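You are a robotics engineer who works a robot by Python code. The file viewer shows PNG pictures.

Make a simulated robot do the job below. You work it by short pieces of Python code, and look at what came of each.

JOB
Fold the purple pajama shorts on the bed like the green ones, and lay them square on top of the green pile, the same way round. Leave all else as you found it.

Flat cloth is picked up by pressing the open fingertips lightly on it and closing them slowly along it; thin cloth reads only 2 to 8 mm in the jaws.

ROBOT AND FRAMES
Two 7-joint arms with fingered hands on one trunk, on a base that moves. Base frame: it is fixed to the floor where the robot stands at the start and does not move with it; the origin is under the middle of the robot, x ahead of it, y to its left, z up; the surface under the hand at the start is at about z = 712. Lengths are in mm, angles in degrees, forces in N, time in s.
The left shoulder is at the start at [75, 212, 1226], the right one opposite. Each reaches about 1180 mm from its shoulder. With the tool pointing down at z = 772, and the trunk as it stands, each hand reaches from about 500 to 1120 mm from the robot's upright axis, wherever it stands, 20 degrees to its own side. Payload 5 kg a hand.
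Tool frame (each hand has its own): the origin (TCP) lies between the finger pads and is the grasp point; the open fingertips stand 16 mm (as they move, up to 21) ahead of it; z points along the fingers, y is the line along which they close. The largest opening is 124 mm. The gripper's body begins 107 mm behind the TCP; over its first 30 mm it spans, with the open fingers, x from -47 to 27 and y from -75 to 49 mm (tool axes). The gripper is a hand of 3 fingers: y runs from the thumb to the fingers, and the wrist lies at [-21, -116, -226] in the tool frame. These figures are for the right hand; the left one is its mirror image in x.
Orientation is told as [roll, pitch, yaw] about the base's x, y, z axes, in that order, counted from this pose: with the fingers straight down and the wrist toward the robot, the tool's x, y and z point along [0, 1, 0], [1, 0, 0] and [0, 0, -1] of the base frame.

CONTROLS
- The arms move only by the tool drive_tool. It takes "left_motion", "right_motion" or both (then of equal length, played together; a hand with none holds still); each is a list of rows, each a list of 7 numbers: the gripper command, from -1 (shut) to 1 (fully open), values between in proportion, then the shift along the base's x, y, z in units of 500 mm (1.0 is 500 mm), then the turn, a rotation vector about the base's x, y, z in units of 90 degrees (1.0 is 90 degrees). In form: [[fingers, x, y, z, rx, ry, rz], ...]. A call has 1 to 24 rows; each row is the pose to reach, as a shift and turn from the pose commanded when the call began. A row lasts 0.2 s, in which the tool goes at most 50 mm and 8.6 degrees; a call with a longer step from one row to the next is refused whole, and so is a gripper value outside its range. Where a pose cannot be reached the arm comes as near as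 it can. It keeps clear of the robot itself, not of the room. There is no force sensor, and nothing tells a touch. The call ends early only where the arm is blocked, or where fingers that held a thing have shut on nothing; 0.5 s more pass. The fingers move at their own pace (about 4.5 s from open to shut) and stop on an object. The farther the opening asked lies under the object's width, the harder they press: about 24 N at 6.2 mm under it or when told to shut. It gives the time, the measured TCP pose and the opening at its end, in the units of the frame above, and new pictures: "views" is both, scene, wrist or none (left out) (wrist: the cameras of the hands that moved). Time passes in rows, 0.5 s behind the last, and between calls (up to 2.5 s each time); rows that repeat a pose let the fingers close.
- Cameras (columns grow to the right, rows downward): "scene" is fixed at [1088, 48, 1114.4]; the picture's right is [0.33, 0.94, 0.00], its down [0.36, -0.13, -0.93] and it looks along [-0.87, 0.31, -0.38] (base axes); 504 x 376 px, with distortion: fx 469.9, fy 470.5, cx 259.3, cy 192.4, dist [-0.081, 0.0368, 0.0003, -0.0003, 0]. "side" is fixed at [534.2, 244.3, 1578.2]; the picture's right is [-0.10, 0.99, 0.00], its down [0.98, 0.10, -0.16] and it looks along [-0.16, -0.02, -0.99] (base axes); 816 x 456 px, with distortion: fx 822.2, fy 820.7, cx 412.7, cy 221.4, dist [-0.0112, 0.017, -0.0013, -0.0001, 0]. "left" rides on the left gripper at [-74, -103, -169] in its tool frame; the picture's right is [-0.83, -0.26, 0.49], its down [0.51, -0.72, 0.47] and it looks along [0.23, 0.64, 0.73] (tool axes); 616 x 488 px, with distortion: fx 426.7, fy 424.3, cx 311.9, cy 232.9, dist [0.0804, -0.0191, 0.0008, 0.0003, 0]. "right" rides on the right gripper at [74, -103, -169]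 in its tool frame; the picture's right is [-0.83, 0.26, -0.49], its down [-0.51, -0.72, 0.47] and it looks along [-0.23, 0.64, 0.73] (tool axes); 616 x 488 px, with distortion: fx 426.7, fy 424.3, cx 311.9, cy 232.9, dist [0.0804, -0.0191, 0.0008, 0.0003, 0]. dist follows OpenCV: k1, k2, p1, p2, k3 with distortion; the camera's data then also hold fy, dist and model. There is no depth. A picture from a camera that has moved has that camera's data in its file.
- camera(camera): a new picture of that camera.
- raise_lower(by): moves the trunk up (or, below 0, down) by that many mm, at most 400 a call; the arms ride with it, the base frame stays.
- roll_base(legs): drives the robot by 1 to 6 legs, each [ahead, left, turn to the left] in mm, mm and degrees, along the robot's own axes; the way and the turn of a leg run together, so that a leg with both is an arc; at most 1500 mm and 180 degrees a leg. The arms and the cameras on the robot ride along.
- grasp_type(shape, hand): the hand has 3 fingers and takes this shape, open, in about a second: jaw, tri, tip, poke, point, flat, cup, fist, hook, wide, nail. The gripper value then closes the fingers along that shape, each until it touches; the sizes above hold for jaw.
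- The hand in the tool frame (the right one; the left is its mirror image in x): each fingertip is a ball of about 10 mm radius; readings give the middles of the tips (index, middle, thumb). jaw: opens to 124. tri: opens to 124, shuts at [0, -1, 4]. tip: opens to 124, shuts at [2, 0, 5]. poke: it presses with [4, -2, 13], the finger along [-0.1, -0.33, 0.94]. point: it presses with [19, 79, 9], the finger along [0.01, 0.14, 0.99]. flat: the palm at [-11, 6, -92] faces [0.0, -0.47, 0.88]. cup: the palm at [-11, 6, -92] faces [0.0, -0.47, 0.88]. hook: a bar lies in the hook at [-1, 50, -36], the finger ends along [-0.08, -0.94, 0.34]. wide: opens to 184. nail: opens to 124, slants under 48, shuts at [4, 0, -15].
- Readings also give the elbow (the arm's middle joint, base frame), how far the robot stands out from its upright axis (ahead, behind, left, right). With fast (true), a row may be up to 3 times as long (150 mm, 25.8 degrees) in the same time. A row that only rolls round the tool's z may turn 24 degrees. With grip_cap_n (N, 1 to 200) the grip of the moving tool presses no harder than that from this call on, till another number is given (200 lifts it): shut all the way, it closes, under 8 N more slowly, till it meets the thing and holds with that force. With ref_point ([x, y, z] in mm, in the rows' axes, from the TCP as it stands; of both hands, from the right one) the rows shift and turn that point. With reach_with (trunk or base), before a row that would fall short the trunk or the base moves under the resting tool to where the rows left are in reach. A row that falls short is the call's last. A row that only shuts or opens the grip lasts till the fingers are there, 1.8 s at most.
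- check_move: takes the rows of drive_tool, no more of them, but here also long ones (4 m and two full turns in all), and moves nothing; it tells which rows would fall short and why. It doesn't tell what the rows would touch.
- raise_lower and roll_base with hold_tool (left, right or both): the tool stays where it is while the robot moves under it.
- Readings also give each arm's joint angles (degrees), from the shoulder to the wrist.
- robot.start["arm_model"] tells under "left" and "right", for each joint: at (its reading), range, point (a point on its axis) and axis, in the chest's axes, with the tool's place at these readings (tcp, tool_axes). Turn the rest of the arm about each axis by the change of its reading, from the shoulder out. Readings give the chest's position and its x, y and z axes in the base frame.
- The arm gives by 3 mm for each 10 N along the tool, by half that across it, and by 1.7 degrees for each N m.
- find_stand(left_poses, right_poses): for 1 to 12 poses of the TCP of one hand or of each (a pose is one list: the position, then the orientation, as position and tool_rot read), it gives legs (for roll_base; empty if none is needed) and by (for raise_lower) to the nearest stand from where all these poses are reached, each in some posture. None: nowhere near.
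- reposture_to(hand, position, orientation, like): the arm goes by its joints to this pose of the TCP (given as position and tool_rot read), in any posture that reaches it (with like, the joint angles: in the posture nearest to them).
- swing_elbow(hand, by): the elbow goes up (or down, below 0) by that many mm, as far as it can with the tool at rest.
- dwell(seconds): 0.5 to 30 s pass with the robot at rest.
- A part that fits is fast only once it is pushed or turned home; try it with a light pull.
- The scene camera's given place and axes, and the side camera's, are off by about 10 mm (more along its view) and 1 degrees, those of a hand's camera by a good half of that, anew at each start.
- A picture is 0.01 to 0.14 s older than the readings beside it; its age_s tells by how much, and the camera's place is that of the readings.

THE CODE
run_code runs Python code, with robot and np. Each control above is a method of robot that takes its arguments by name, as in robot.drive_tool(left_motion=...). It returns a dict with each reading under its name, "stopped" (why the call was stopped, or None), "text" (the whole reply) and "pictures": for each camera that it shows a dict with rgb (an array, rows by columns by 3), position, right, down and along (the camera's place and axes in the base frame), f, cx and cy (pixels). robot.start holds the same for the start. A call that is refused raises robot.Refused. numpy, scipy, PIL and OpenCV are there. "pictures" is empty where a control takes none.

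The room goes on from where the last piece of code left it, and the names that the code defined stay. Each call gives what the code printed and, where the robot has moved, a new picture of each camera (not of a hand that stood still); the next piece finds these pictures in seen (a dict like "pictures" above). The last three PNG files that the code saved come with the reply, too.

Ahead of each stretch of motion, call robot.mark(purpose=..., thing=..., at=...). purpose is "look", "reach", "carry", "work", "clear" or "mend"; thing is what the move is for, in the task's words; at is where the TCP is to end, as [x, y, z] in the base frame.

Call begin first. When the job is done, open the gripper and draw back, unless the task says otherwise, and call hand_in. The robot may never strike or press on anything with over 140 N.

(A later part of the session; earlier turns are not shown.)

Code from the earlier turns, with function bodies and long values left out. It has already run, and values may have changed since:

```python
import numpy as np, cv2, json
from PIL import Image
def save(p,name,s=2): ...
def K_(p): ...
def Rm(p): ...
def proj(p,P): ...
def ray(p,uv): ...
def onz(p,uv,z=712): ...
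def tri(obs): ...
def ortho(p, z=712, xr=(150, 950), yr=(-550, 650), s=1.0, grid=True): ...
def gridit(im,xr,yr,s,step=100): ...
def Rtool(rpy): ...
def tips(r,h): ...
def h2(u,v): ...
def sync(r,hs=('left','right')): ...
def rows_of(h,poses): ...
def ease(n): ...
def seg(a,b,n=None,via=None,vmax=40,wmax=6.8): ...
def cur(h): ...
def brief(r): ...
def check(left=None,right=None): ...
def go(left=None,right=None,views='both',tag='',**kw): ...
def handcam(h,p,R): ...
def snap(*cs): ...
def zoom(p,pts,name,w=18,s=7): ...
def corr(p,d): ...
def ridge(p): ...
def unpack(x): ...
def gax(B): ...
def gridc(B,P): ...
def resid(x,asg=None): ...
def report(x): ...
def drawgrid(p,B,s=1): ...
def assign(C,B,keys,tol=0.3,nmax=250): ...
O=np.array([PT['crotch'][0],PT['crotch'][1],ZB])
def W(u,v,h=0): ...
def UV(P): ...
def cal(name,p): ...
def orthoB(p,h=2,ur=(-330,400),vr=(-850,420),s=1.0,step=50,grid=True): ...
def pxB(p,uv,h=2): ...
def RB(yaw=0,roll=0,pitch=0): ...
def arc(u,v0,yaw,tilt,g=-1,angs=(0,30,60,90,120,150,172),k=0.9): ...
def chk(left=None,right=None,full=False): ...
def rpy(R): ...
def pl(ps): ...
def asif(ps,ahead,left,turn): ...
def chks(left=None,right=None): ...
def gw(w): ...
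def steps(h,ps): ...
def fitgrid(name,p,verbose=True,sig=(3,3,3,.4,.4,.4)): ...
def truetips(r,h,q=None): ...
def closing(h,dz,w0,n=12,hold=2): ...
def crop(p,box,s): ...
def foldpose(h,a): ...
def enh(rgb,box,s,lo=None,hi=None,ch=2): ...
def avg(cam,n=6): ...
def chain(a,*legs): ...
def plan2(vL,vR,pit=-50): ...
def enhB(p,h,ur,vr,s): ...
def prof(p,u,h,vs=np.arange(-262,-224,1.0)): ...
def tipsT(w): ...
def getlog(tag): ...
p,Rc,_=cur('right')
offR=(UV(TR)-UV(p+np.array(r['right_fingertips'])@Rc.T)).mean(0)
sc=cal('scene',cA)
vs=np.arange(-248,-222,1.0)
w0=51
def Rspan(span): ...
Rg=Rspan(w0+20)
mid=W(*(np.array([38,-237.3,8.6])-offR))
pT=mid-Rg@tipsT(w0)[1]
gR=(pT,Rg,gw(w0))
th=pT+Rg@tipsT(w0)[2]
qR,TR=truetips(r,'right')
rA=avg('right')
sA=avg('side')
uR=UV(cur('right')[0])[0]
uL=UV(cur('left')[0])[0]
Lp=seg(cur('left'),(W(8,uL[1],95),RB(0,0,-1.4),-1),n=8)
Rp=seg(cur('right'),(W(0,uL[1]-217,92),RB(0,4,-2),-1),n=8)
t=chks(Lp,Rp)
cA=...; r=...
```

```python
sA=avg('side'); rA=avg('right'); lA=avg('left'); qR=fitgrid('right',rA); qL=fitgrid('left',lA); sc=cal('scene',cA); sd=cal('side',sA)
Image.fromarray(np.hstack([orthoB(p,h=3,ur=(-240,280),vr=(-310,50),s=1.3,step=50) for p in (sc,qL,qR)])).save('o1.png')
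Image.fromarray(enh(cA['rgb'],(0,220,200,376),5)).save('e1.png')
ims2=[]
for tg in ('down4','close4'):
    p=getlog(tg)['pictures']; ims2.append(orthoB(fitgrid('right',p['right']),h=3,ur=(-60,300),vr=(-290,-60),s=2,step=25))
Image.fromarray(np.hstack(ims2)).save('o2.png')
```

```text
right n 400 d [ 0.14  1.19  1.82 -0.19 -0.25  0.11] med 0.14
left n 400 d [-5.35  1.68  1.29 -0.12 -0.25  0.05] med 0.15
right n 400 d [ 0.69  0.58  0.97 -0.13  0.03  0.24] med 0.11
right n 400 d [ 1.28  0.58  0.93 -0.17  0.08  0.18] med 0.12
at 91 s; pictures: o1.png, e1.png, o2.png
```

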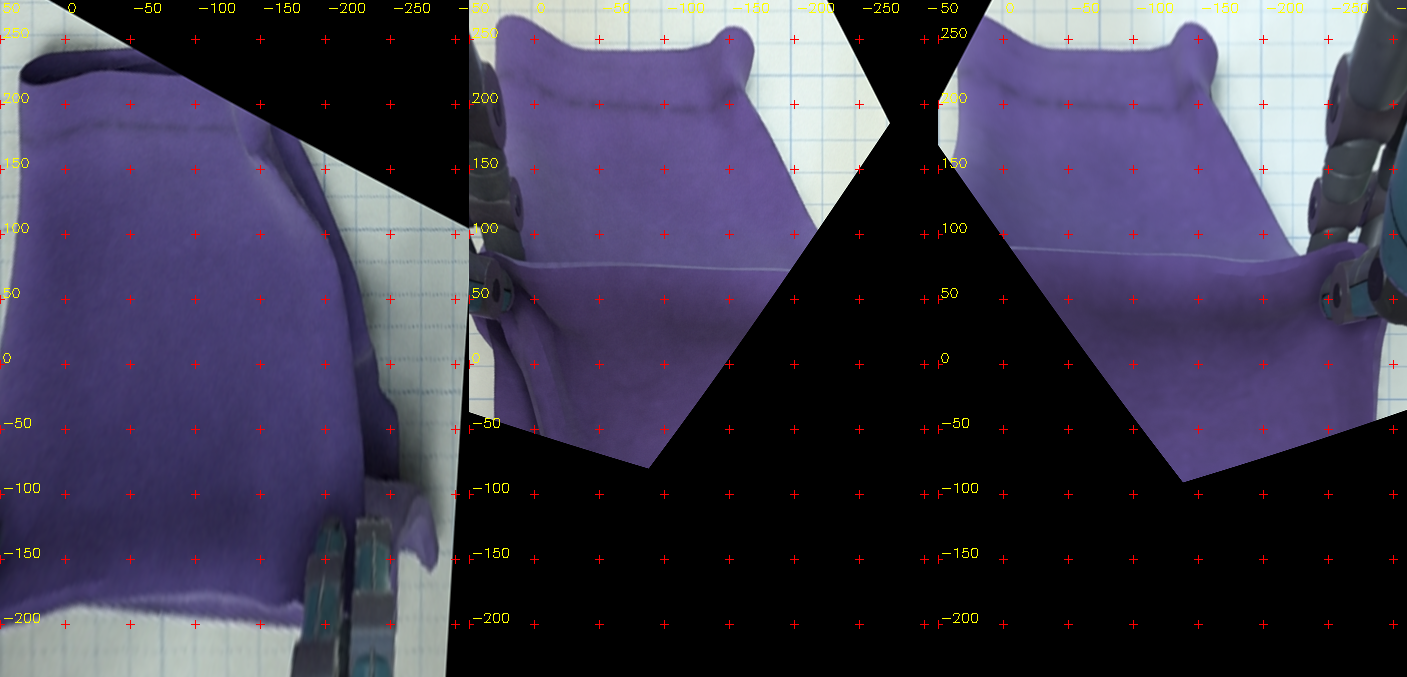

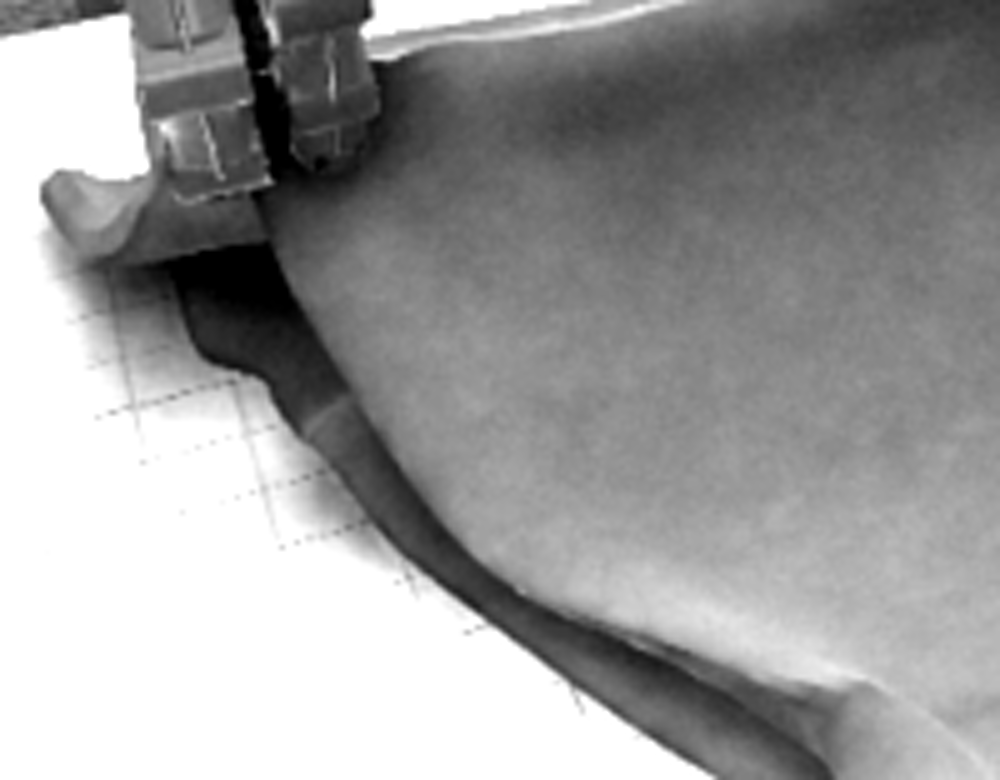

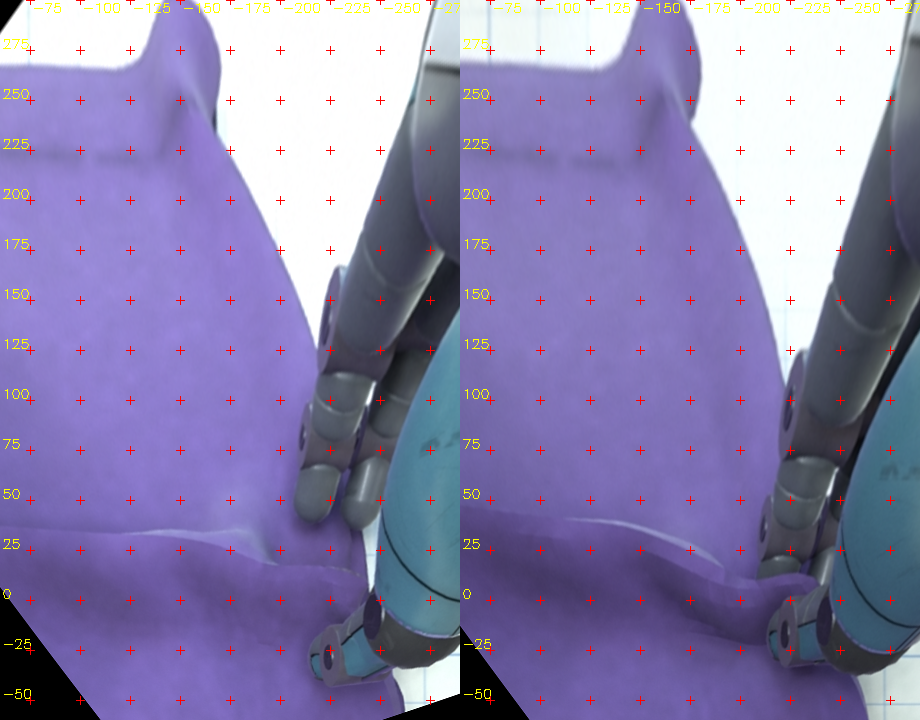

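```python
R0s=RB(0,0,-1.4)
Lp=chain(cur('left'),((W(14,2,48),R0s,-1),4),((W(14,6,25),R0s,-1),3),((W(-4,6,23),R0s,-1),7))
Rp=chain(cur('right'),((W(8,-215,45),RB(0,2,-1.4),-1),4),((W(8,-211,23),R0s,-1),3),((W(-38,-207,21),RB(-6,0,-1.4),-1),7))
t=chks(Lp,Rp); print(t)
if 'every row' in t:
    robot.mark(purpose="mend",thing="purple pajama shorts, upper half",at=list(Rp[-1][0]))
    r=go(Lp,Rp,tag='setdown')
    cA=avg('scene'); sA=avg('side'); Image.fromarray(crop(cA,(0,180,360,376),3)).save('c2.png')
    Image.fromarray(enhB(cal('side',sA),3,(-260,140),(-320,50),2.4)).save('o2.png')
```

```text
every row is in reach
t 93.7 stopped None
left [481.8, 215.3, 755.0] [0.2, -1.4, 10.7] w 7.0 cmd [482.  216.9 752.9] q [56.5, 40.8, -28.2, 94.6, 31.4, -66.8, 26.9] el [-70.9, 295.9, 912.9]
right [488.7, -0.3, 752.6] [0.3, -1.8, 4.9] w 8.8 cmd [488.4   1.3 750.9] q [72.9, 9.7, -60.5, 88.7, 8.5, -85.9, 63.8] el [207.0, -439.1, 900.1]
base [-254.6, -257.6, 10.2] chest [-199.8, -247.0, 1236.0]
at 94 s; pictures: scene, right, left, side, c2.png, o2.png
```

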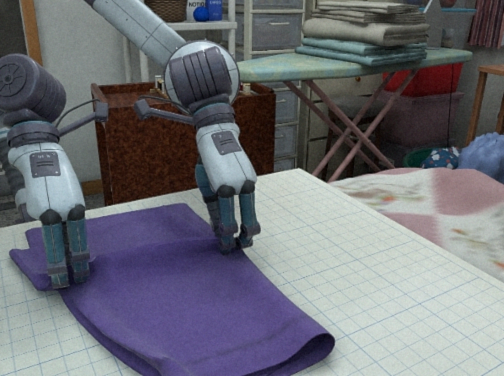

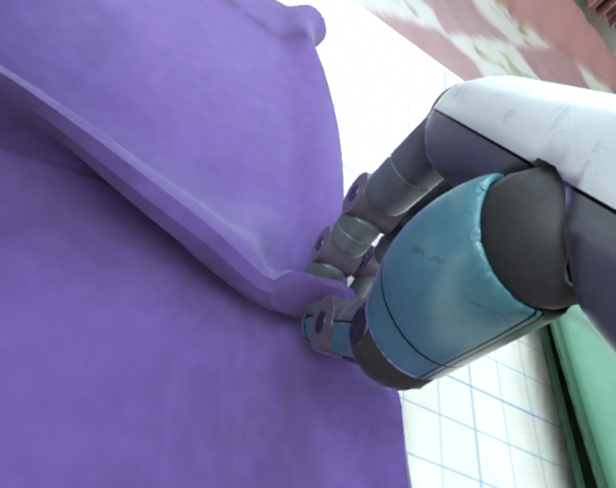

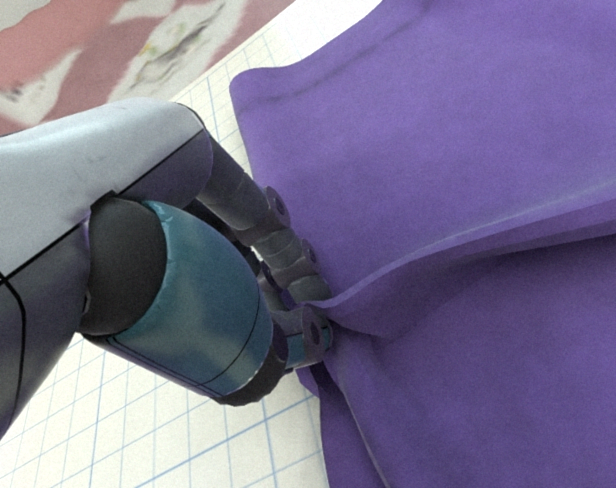

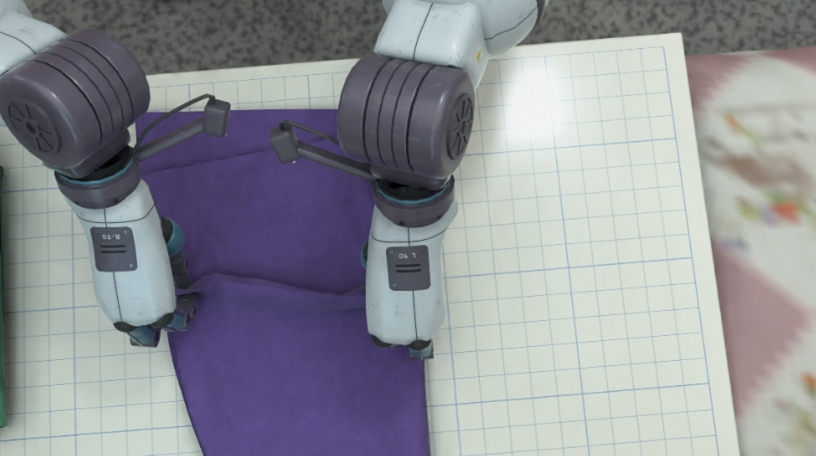

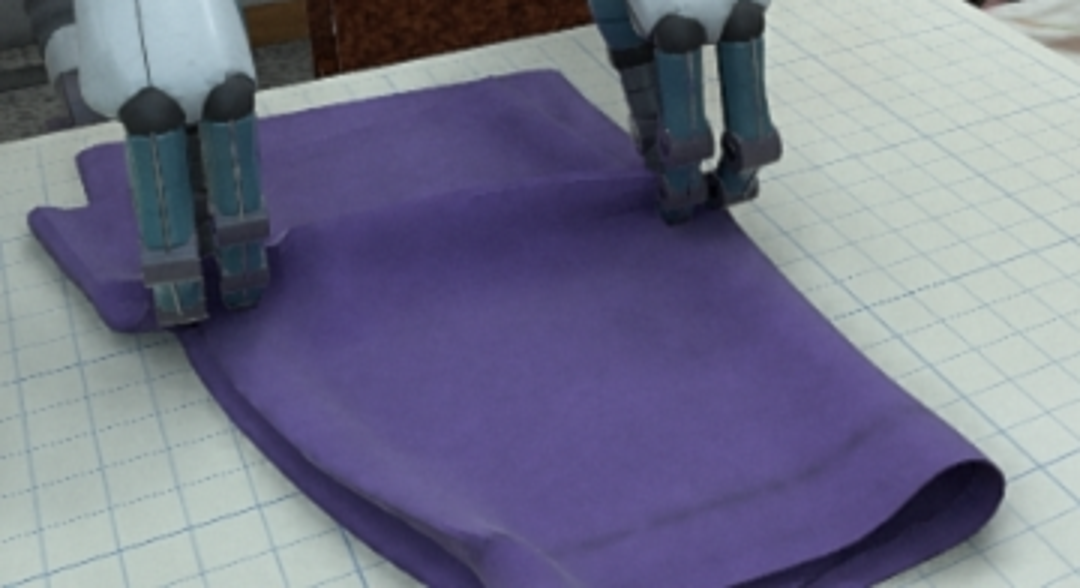

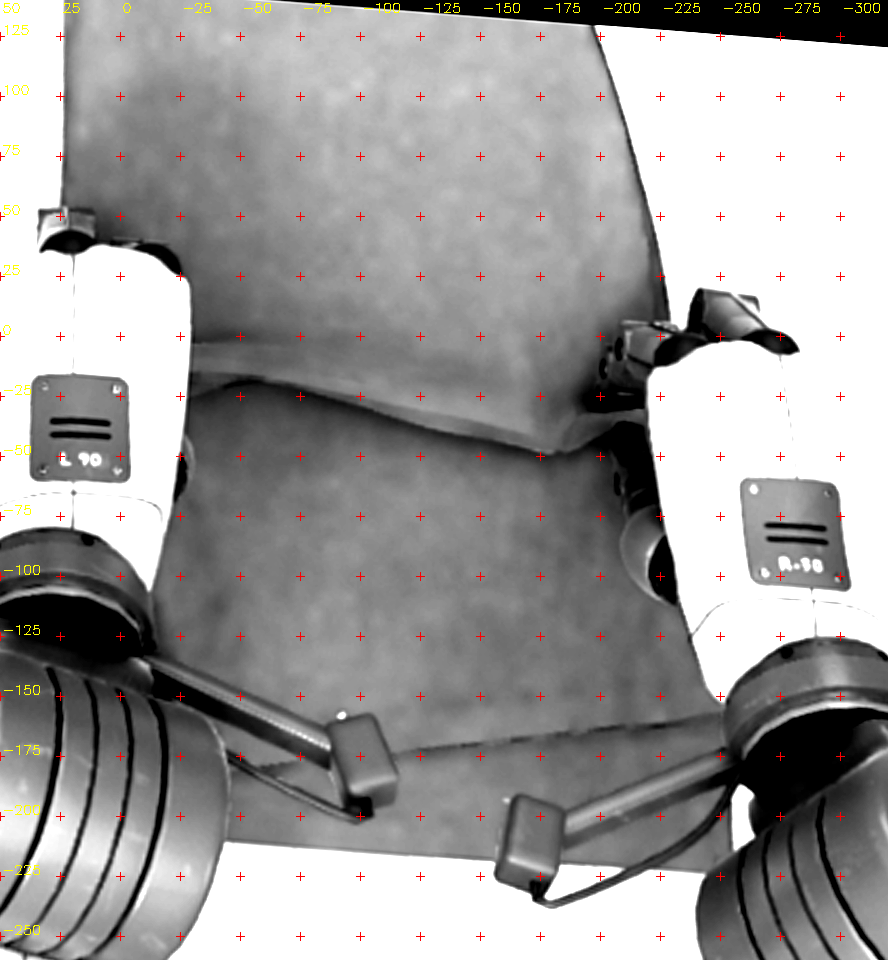

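```python
g=gw(30); uL=UV(cur('left')[0])[0]; uR=UV(cur('right')[0])[0]
aL=(W(-132,-46,14.8),R0s,g); aR=(W(-113,-231,16.5),R0s,g)
Lp=chain(cur('left'),((W(uL[0],uL[1],27),R0s,gw(24)),4),((W(uL[0]-2,uL[1],52),R0s,g),2)); Lp+=seg(Lp[-1],aL,n=8,via=W(-132,-46,72))
Rp=chain(cur('right'),((W(uR[0],uR[1],25),cur('right')[1],gw(24)),4),((W(uR[0]-2,uR[1],52),RB(-4,0,-1.4),g),2)); Rp+=seg(Rp[-1],aR,n=8,via=W(-113,-231,72))
bL=(W(-188,-35,14.8),RB(-6,0,-1.4),g); bR=(W(-191,-221,16.5),RB(-6,0,-1.4),g)
Lp+=chain(aL,(bL,10)); Rp+=chain(aR,(bR,10))
print(len(Lp),steps('left',Lp),steps('right',Rp)); t=chks(Lp,Rp); print(t)
if 'every row' in t:
    robot.mark(purpose="mend",thing="purple pajama shorts, upper leg",at=list(bR[0]))
    r=go(Lp,Rp,tag='flatten')
    cA=avg('scene'); sA=avg('side'); Image.fromarray(crop(cA,(0,180,360,376),3)).save('c2.png')
    Image.fromarray(enhB(cal('side',sA),3,(-270,140),(-320,50),2.4)).save('o2.png')
```

```text
24 (np.float64(28.2), np.float64(0.6)) (np.float64(15.9), np.float64(1.0))
every row is in reach
t 99.0 stopped None
left [308.6, 141.1, 747.3] [0.2, -1.6, 5.0] w 31.2 cmd [308.9 142.3 744.7] q [36.5, 52.6, -25.0, 121.3, 28.5, -66.5, 37.7] el [-212.1, 342.9, 930.0]
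right [340.4, -42.4, 748.5] [0.4, -1.8, 4.6] w 29.8 cmd [340.7 -41.  746.4] q [64.0, 15.7, -64.8, 110.6, 2.7, -98.1, 70.6] el [155.0, -497.0, 853.1]
base [-254.6, -257.6, 10.2] chest [-199.7, -246.8, 1234.7]
at 99 s; pictures: scene, right, left, side, c2.png, o2.png
```

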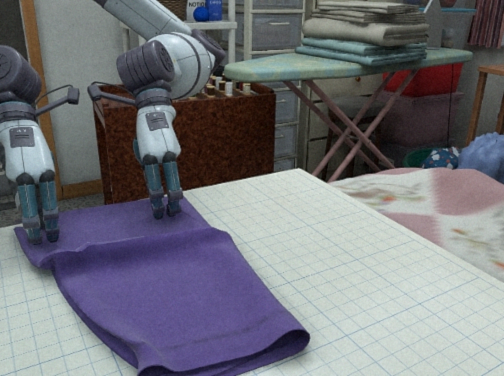

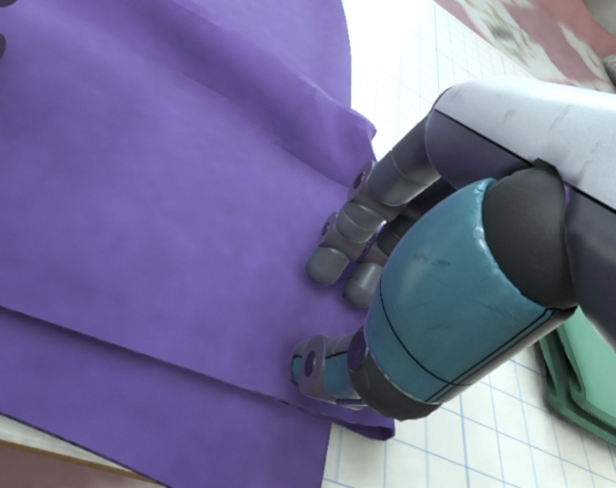

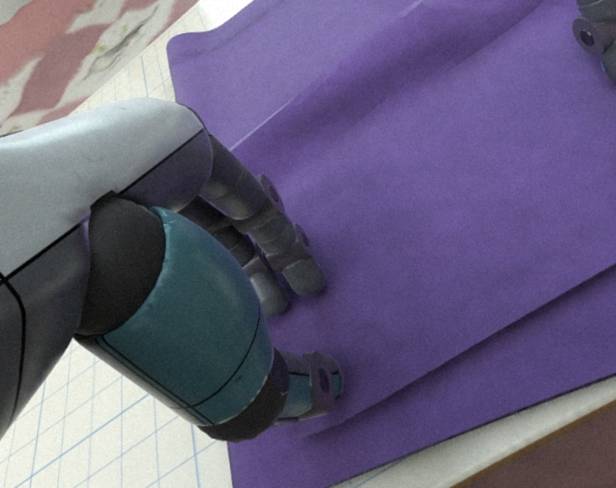

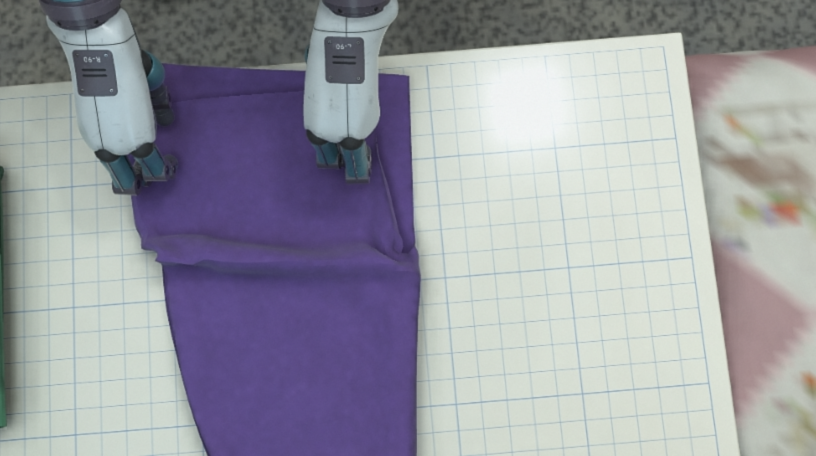

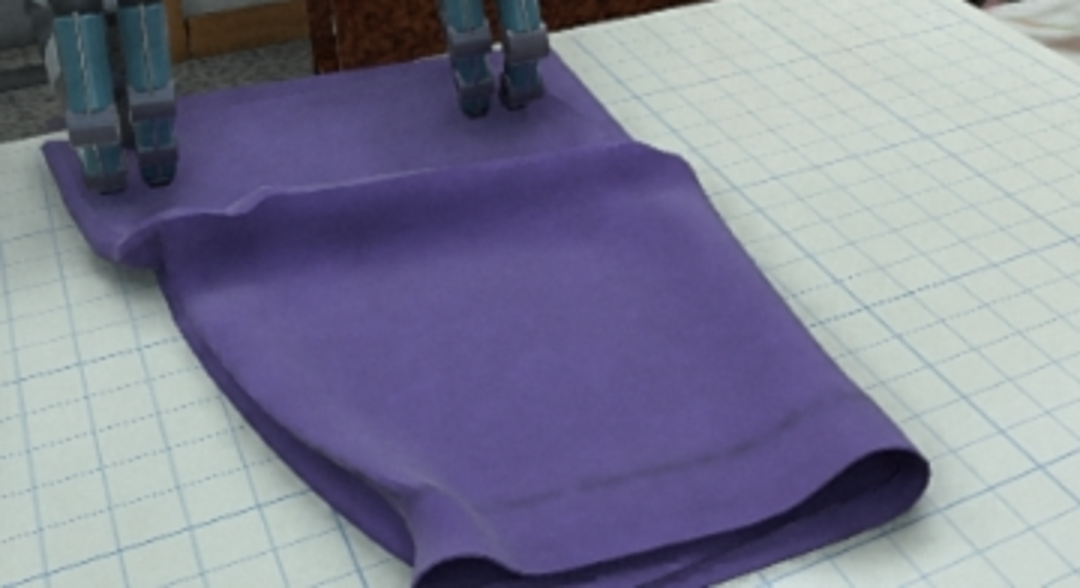

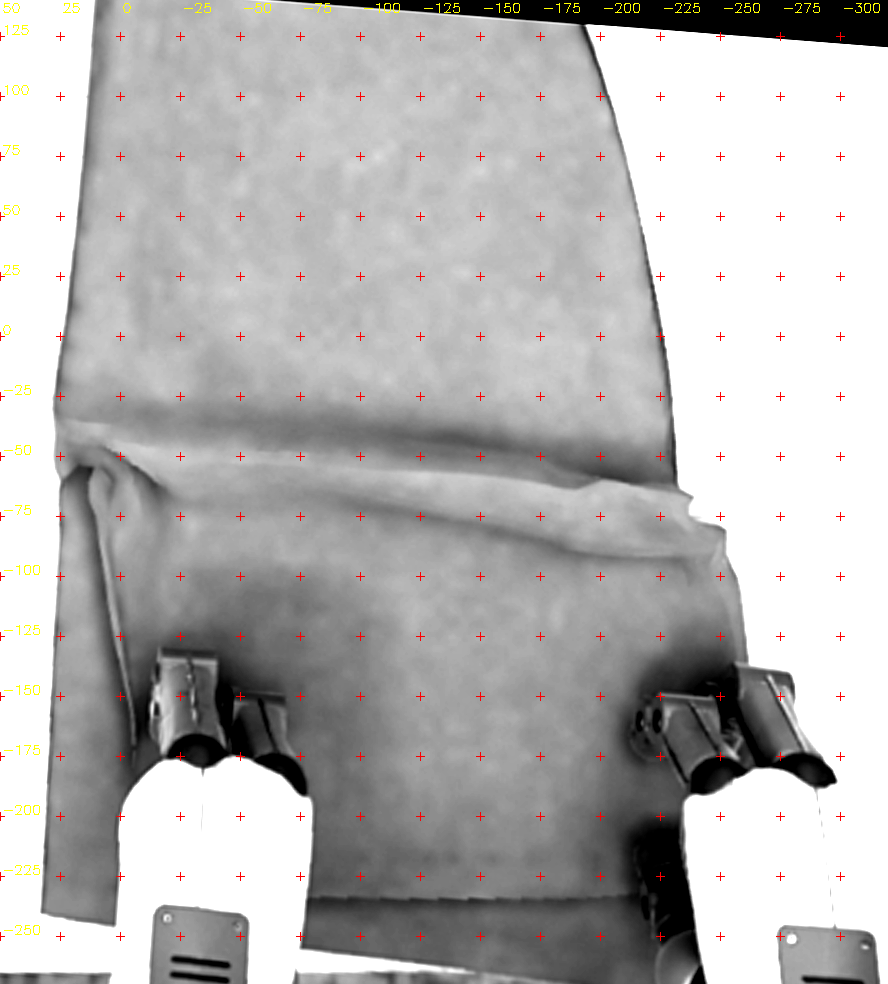

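```python
offL=np.array([-0.5,3.0,2.7])
aL=(W(*(np.array([-46,1,15.5])-offL)),RB(-5,0,-1.4),gw(36))
Lp=chain(cur('left'),((cur('left')[0]+[0,0,22],cur('left')[1],gw(32)),2)); Lp+=seg(Lp[-1],aL,n=8,via=aL[0]+W(0,0,75)-O)
Rp=[cur('right')]*len(Lp)
bR=(W(-222,-207,16.5),RB(-12,0,-1.4),gw(30))
Rp+=chain(cur('right'),(bR,5),((bR[0]+[0,0,20],bR[1],gw(34)),2)); Rp+=seg(Rp[-1],(W(-66,-246,50),RB(-6,-4,-1),gw(64)),n=7,via=W(-170,-222,80))
print(UV([p[0] for p in Lp]).round().tolist())
Lp+=[Lp[-1]]*(len(Rp)-len(Lp))
print(len(Lp),steps('left',Lp),steps('right',Rp)); t=chks(Lp,Rp); print(t)
if 'every row' in t:
    robot.mark(purpose="mend",thing="purple pajama shorts, upper leg",at=list(bR[0]))
    r=go(Lp,Rp,tag='flatten2')
    cA=avg('scene'); sA=avg('side'); rA=avg('right'); qR,TR=truetips(r,'right'); qR['rgb']=rA['rgb']; qL,TL=truetips(r,'left')
    Image.fromarray(crop(cA,(0,180,360,376),3)).save('c2.png')
    Image.fromarray(np.hstack([enhB(p,3,(-180,50),(-290,-160),3.2) for p in (cal('side',sA),cal('scene',cA),qR)])).save('o1.png')
```

```text
[[-188.0, -35.0, 26.0], [-188.0, -35.0, 37.0], [-165.0, -30.0, 44.0], [-136.0, -23.0, 52.0], [-107.0, -16.0, 57.0], [-81.0, -10.0, 56.0], [-63.0, -6.0, 50.0], [-51.0, -3.0, 38.0], [-47.0, -2.0, 25.0], [-45.0, -2.0, 13.0]]
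24 (np.float64(30.9), np.float64(0.2)) (np.float64(30.3), np.float64(1.3))
every row is in reach
t 105.0 stopped None
left [442.7, 199.1, 747.1] [0.2, -1.6, 5.8] w 29.0 cmd [442.8 201.3 742.7] q [52.2, 44.4, -28.1, 100.4, 34.1, -64.7, 25.5] el [-107.1, 313.1, 915.0]
right [467.6, -43.5, 781.0] [-3.8, -1.4, 5.0] w 61.0 cmd [468.2 -42.2 779.9] q [72.5, 13.0, -59.6, 96.5, 8.7, -93.8, 61.2] el [207.1, -467.1, 898.9]
base [-254.5, -257.6, 10.2] chest [-199.7, -247.1, 1234.7]
right n 400 d [ 1.01 -0.35  1.47 -0.17 -0.15  0.03] med 0.17
right told [[-24.9, -242.9, 46.1], [-27.2, -266.6, 48.2], [-109.0, -242.6, 46.9]] 
   true [[-22.9, -244.3, 46.5], [-25.2, -268.0, 48.6], [-107.0, -244.0, 47.0]]
left n 400 d [-5.42  0.99  0.76 -0.07 -0.26 -0.01] med 0.16
left told [[-21.4, -14.5, 12.2], [-22.3, 9.5, 13.1], [-70.1, -2.0, 13.1]] 
   true [[-20.0, -10.4, 13.5], [-20.8, 13.6, 14.3], [-68.6, 2.3, 14.5]]
at 105 s; pictures: scene, right, left, side, c2.png, o1.png
```

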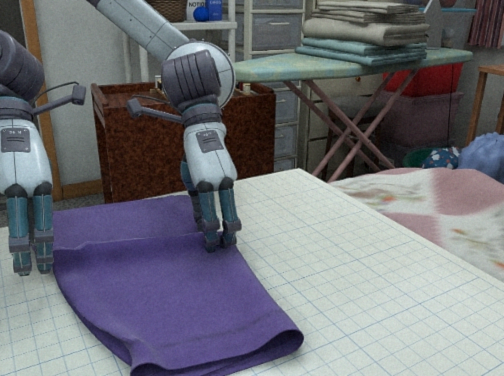

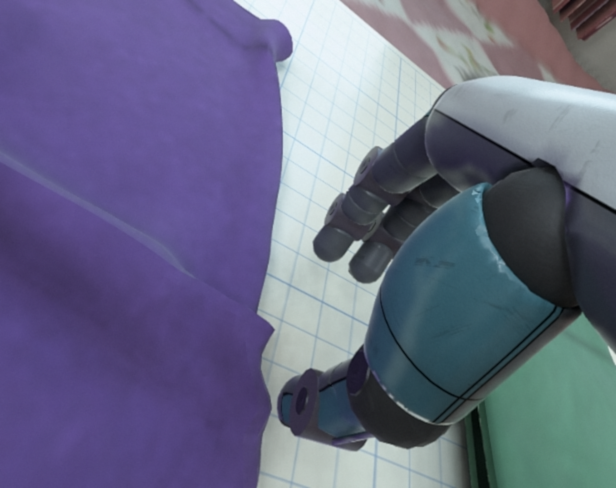

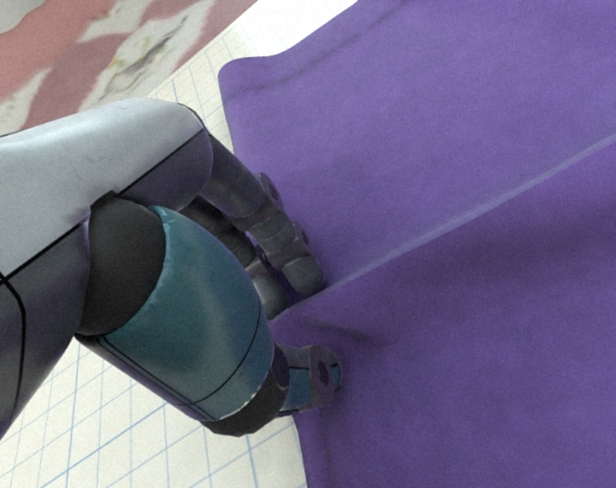

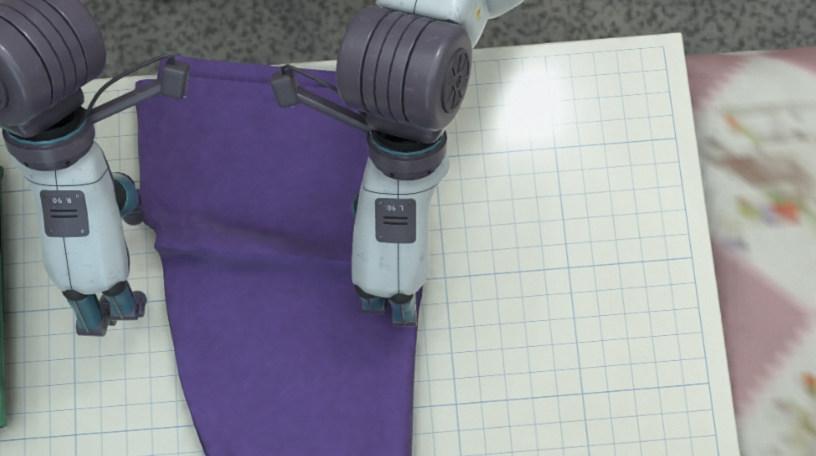

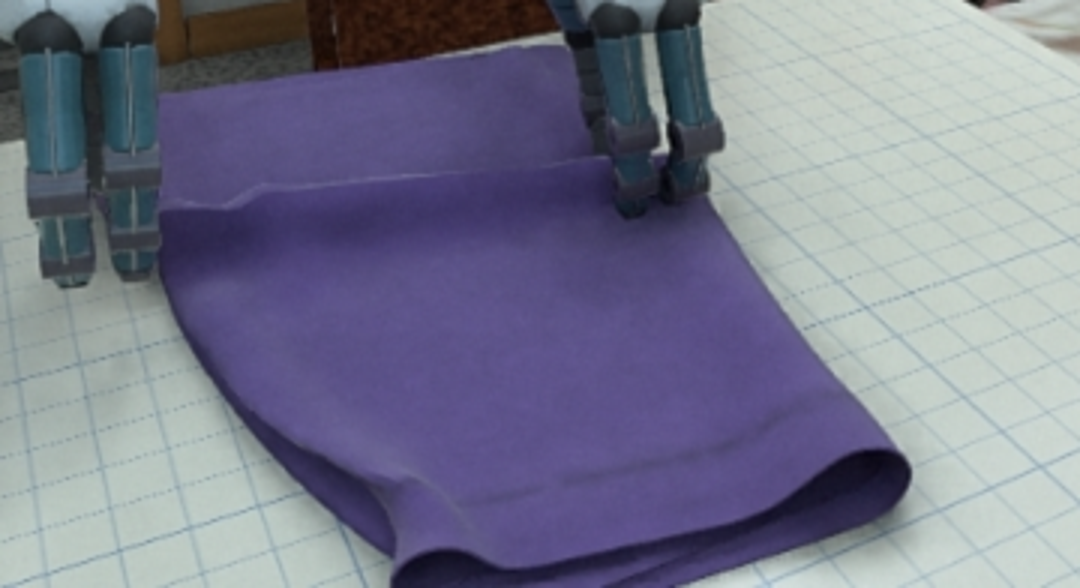

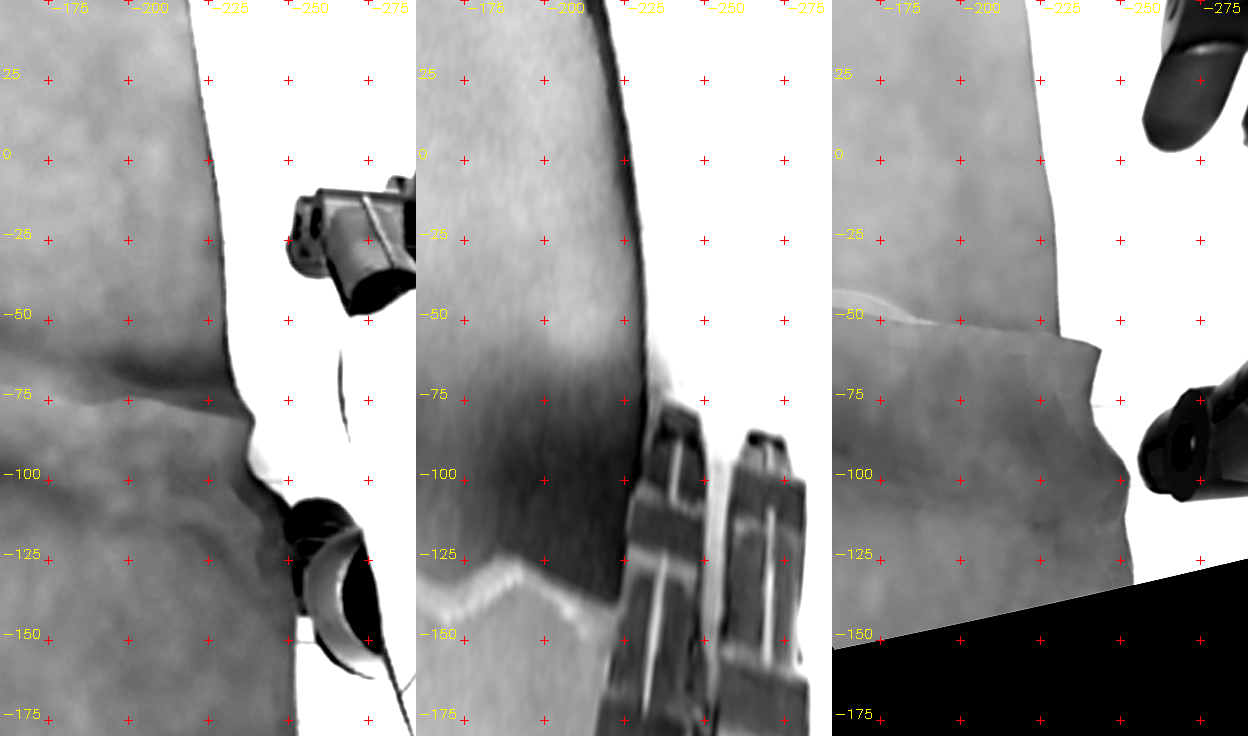

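```python
p,Rc,_=cur('right'); offR=(UV(TR)-UV(p+np.array(r['right_fingertips'])@Rc.T)).mean(0); print('off',offR.round(1))
w0=66
def byindex(uvh,R,w): return (W(*(np.array(uvh,float)-offR))-R@tipsT(w)[0],R,gw(w))
Ra=RB(-6,-6,7); Rg=RB(-6,-6,-0.5)
P1=byindex((-22,-244,22),Ra,w0); P2=byindex((-22,-243,14.3),Ra,w0); P3=byindex((-22,-215.5,14.1),Ra,w0); P4=byindex((-22,-217,13),RB(-6,-6,2),w0); P5=byindex((-22,-217.5,9.2),Rg,w0)
for P in (P2,P3,P5): print((UV(P[0]+tipsT(w0)@P[1].T)+offR).round(1).tolist())
Rp=chain(cur('right'),(P1,3),(P2,2),(P3,6),(P4,2),(P5,2))
t=chks(None,Rp); print(t)
if 'every row' in t:
    robot.mark(purpose="reach",thing="purple pajama shorts, lower half's edge",at=list(P5[0]))
    r=go(right=Rp,tag='down5'); print(r['right_fingertips'])
    cA=avg('scene'); sA=avg('side'); rA=avg('right'); qR,TR=truetips(r,'right'); qR['rgb']=rA['rgb']
    Image.fromarray(np.hstack([crop(cA,(0,220,130,366),5),crop(rA,(250,190,432,436),3)[:730]])).save('c1.png')
    Image.fromarray(np.hstack([enhB(p,3,(-180,50),(-290,-160),3.2) for p in (cal('side',sA),cal('scene',cA),qR)])).save('o1.png')
```

```text
off [ 1.2 -2.5  1.4]
[[-22.0, -243.0, 14.3], [-24.6, -267.7, 16.9], [-107.9, -241.7, 26.3]]
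[[-22.0, -215.5, 14.1], [-24.6, -240.2, 16.7], [-107.9, -214.2, 26.1]]
[[-22.0, -217.5, 9.2], [-24.6, -242.3, 11.5], [-108.8, -217.4, 9.9]]
every row is in reach
t 108.4 stopped None
left [442.4, 199.0, 747.1] [0.2, -1.7, 5.8] w 29.2 cmd [442.8 201.3 742.7] q [52.1, 44.4, -28.2, 100.3, 34.0, -64.5, 25.5] el [-108.0, 312.9, 916.1]
right [461.4, -16.1, 747.5] [-5.7, -0.7, 5.0] w 65.0 cmd [462.3 -15.9 742.5] q [72.2, 9.5, -62.2, 90.9, 6.6, -92.5, 62.1] el [202.1, -437.2, 895.1]
base [-254.6, -257.6, 10.2] chest [-200.6, -247.3, 1236.0]
[[8.3, 42.2, 5.1], [-15.4, 42.3, 5.0], [-0.3, -43.8, 2.7]]
right n 400 d [ 1.23  1.11  1.64 -0.37 -0.14  0.23] med 0.14
right told [[-25.0, -215.6, 12.2], [-27.3, -239.1, 14.7], [-111.4, -215.3, 14.4]] 
   true [[-23.3, -217.5, 12.3], [-25.5, -240.9, 14.9], [-109.7, -217.6, 14.1]]
at 108 s; pictures: scene, right, side, c1.png, o1.png
```

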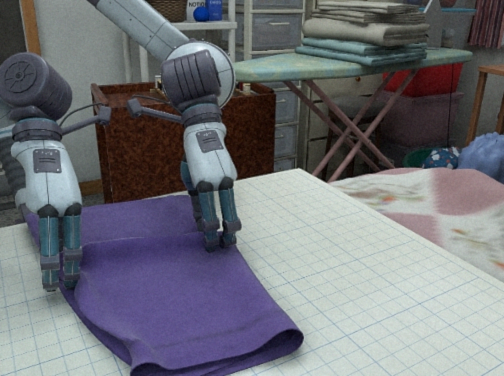

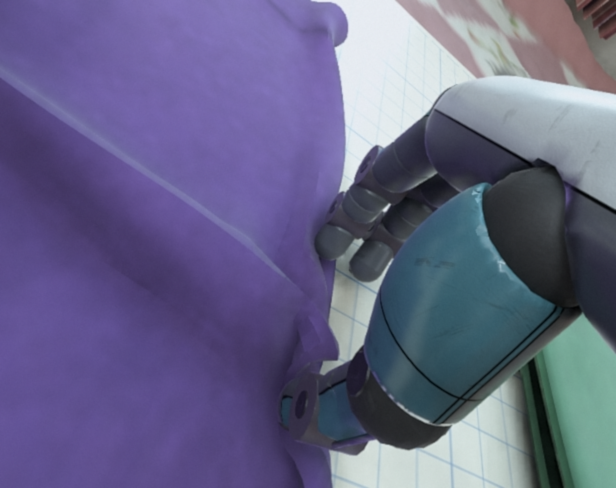

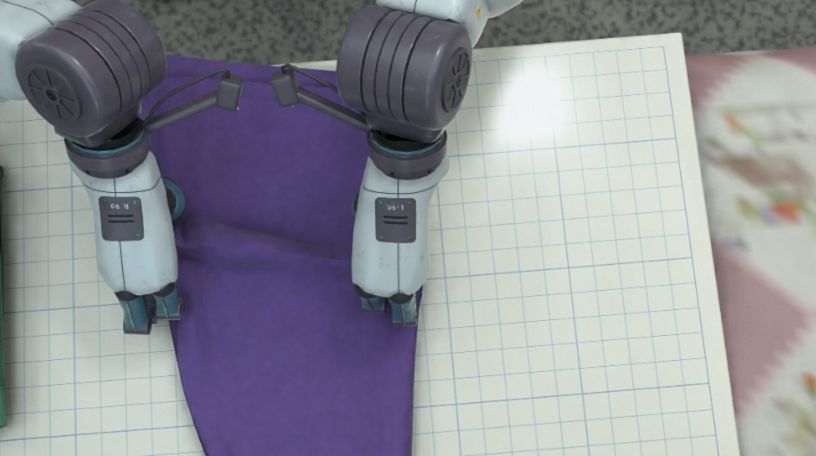

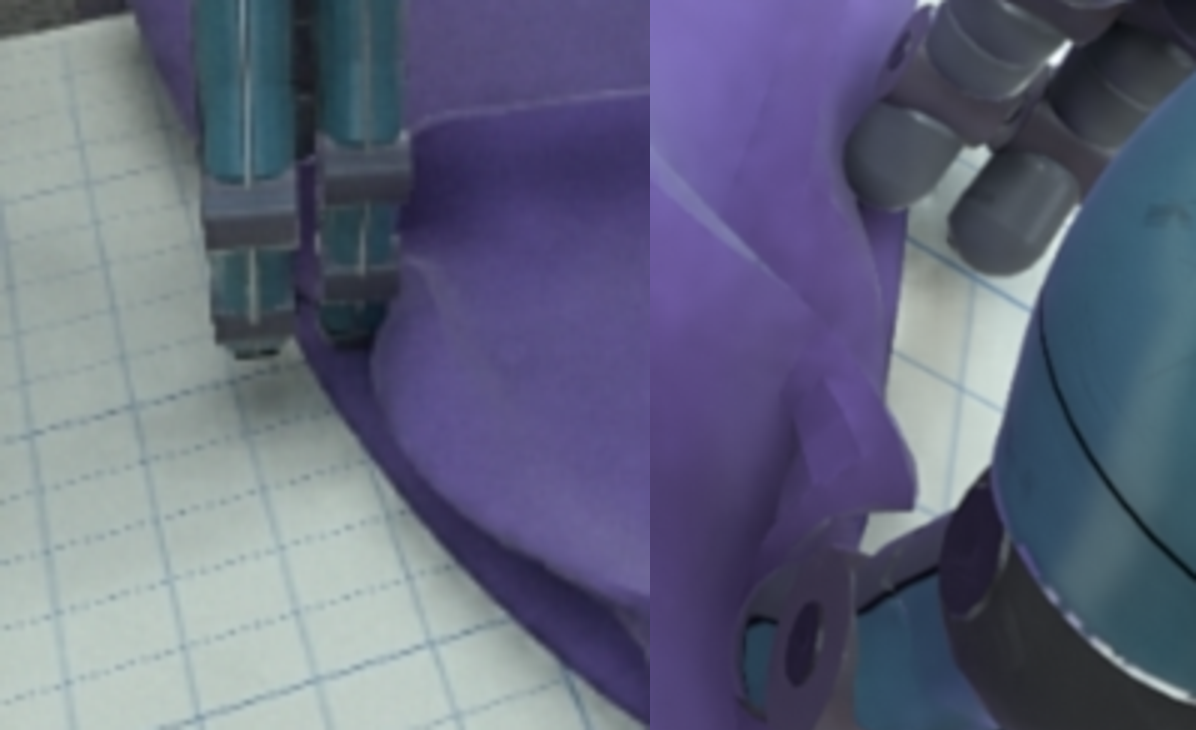

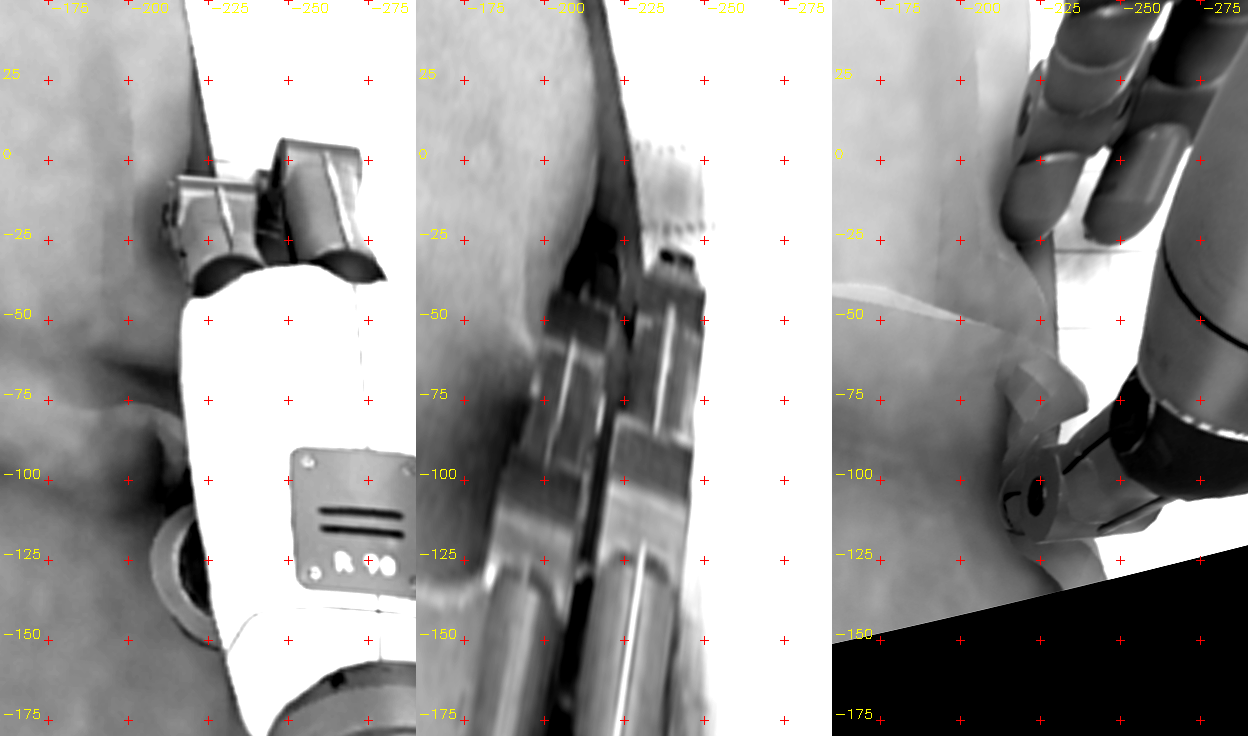

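```python
Rg=RB(-6,-6,1.1)
P6=byindex((-22,-217.5,8.6),Rg,w0); th=P6[0]+Rg@tipsT(w0)[2]; print(UV(th)+offR)
dz=UV(th)[0,2]-UV(P6[0]+Rg@tipsT(w0)[0])[0,2]
def closeR(w):
    we=max(w,5); sp=we+20
    Rw=RB(-6,-6,min(3,np.degrees(np.arctan(np.tan(np.radians(1.1))*(w0+20)/sp))))
    return (th-Rw@tipsT(we)[2],Rw,gw(w))
Rp=[P6]+[closeR(w) for w in np.linspace(w0,38,8)[1:]]
robot.mark(purpose="reach",thing="purple pajama shorts, cross-fold line",at=list(closeR(0)[0]))
r=go(right=Rp,tag='close5a'); print(r['right_fingertips'])
cA=avg('scene'); sA=avg('side'); rA=avg('right'); qR,TR=truetips(r,'right'); qR['rgb']=rA['rgb']
Image.fromarray(np.hstack([crop(cA,(0,220,130,366),5),crop(rA,(250,190,432,436),3)[:730]])).save('c1.png')
Image.fromarray(crop(cA,(0,180,360,376),3)).save('c2.png')
```

```text
[[-108.72320929 -217.09939542   11.7407781 ]]
t 110.4 stopped None
left [442.4, 199.0, 747.1] [0.2, -1.6, 5.8] w 29.5 cmd [442.8 201.3 742.7] q [52.1, 44.4, -28.2, 100.4, 34.1, -64.6, 25.5] el [-108.0, 313.1, 915.1]
right [449.1, -17.3, 747.2] [-6.0, 0.9, 4.7] w 37.0 cmd [448.4 -16.9 743. ] q [72.2, 9.5, -62.4, 91.9, 7.9, -94.5, 62.5] el [202.1, -438.1, 893.9]
base [-254.5, -257.6, 10.2] chest [-200.3, -247.0, 1235.2]
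[[8.9, 28.7, 4.8], [-16.2, 29.6, 5.6], [-1.2, -27.7, 4.0]]
right n 400 d [ 2.33 -0.35  1.74 -0.2  -0.03 -0.16] med 0.06
right told [[-50.8, -212.7, 11.1], [-52.5, -237.7, 13.0], [-107.9, -216.6, 13.9]] 
   true [[-48.4, -214.7, 11.7], [-50.1, -239.7, 13.5], [-105.5, -218.7, 14.2]]
at 110 s; pictures: scene, right, side, c1.png, c2.png
```

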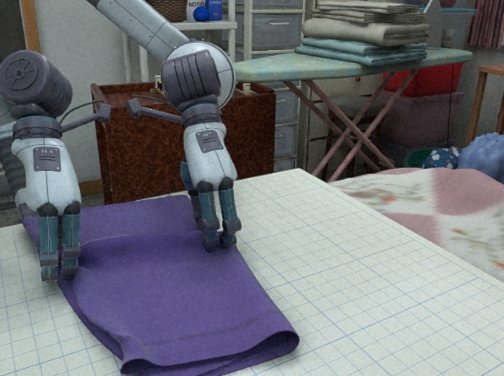

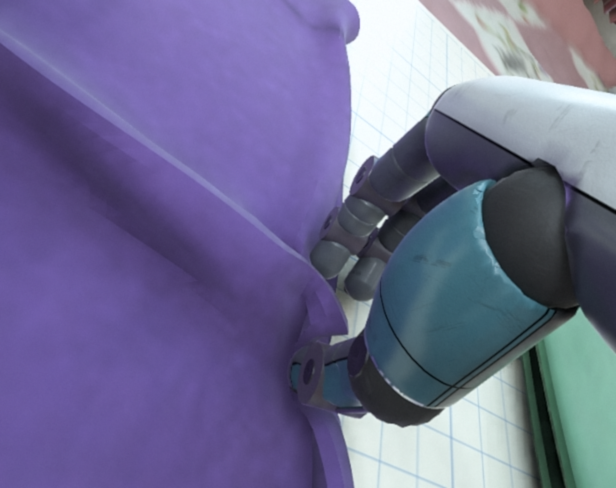

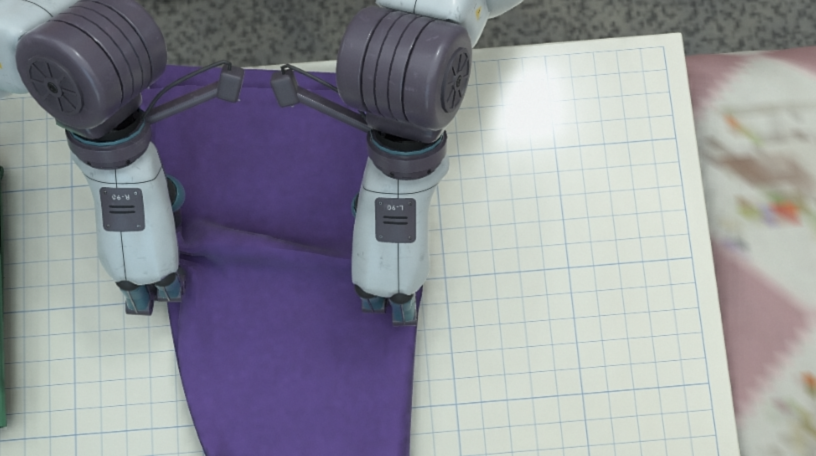

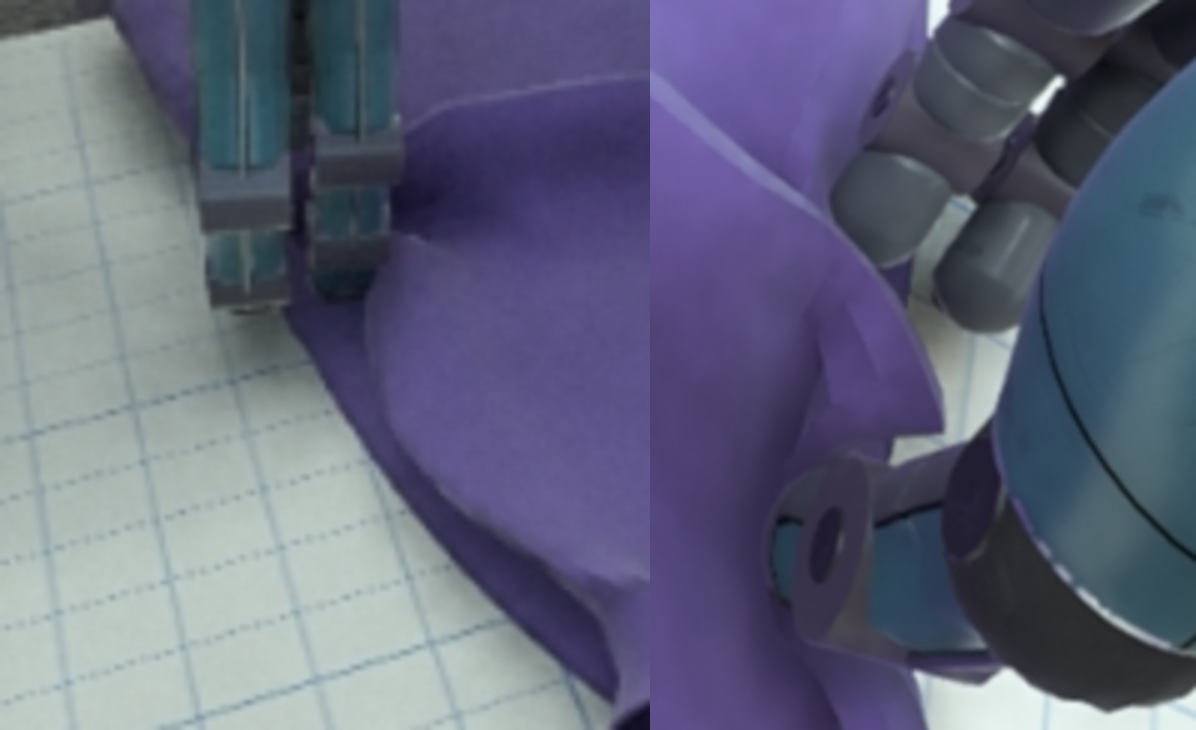

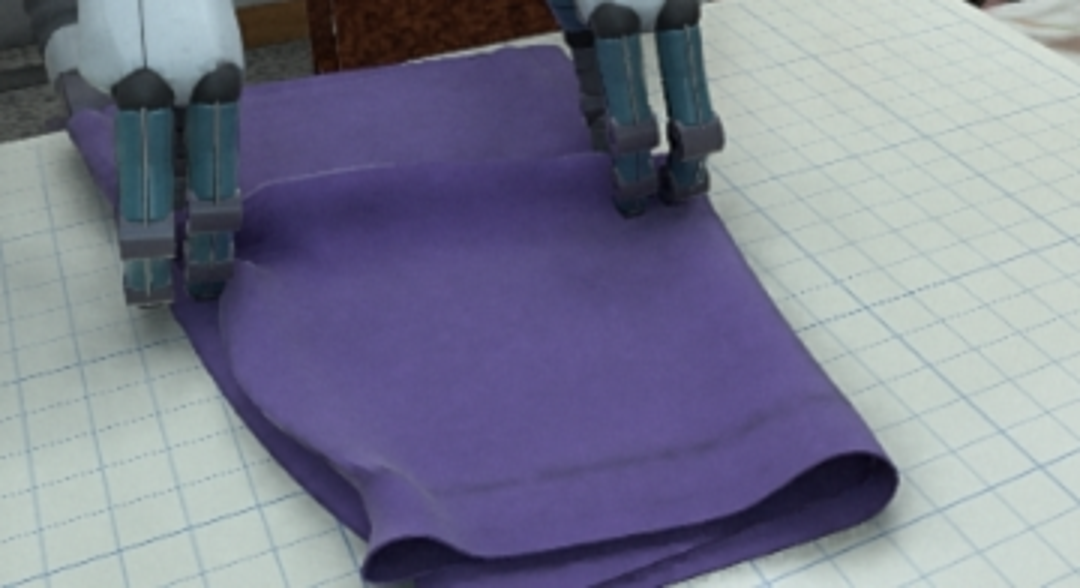

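```python
ims=[]
for tg in ('down5','close5a'):
    p=getlog(tg)['pictures']; ims.append(enhB(cal('scene',p['scene']),3,(-130,230),(-260,-60),2.6))
Image.fromarray(np.hstack(ims)).save('o1.png')
Image.fromarray(np.hstack([enh(getlog(tg)['pictures']['right']['rgb'],(270,0,400,488),2) for tg in ('down5','close5a')]+[enh(rA['rgb'],(270,0,400,488),2)])).save('e1.png')
```

```text
at 110 s; pictures: o1.png, e1.png
```

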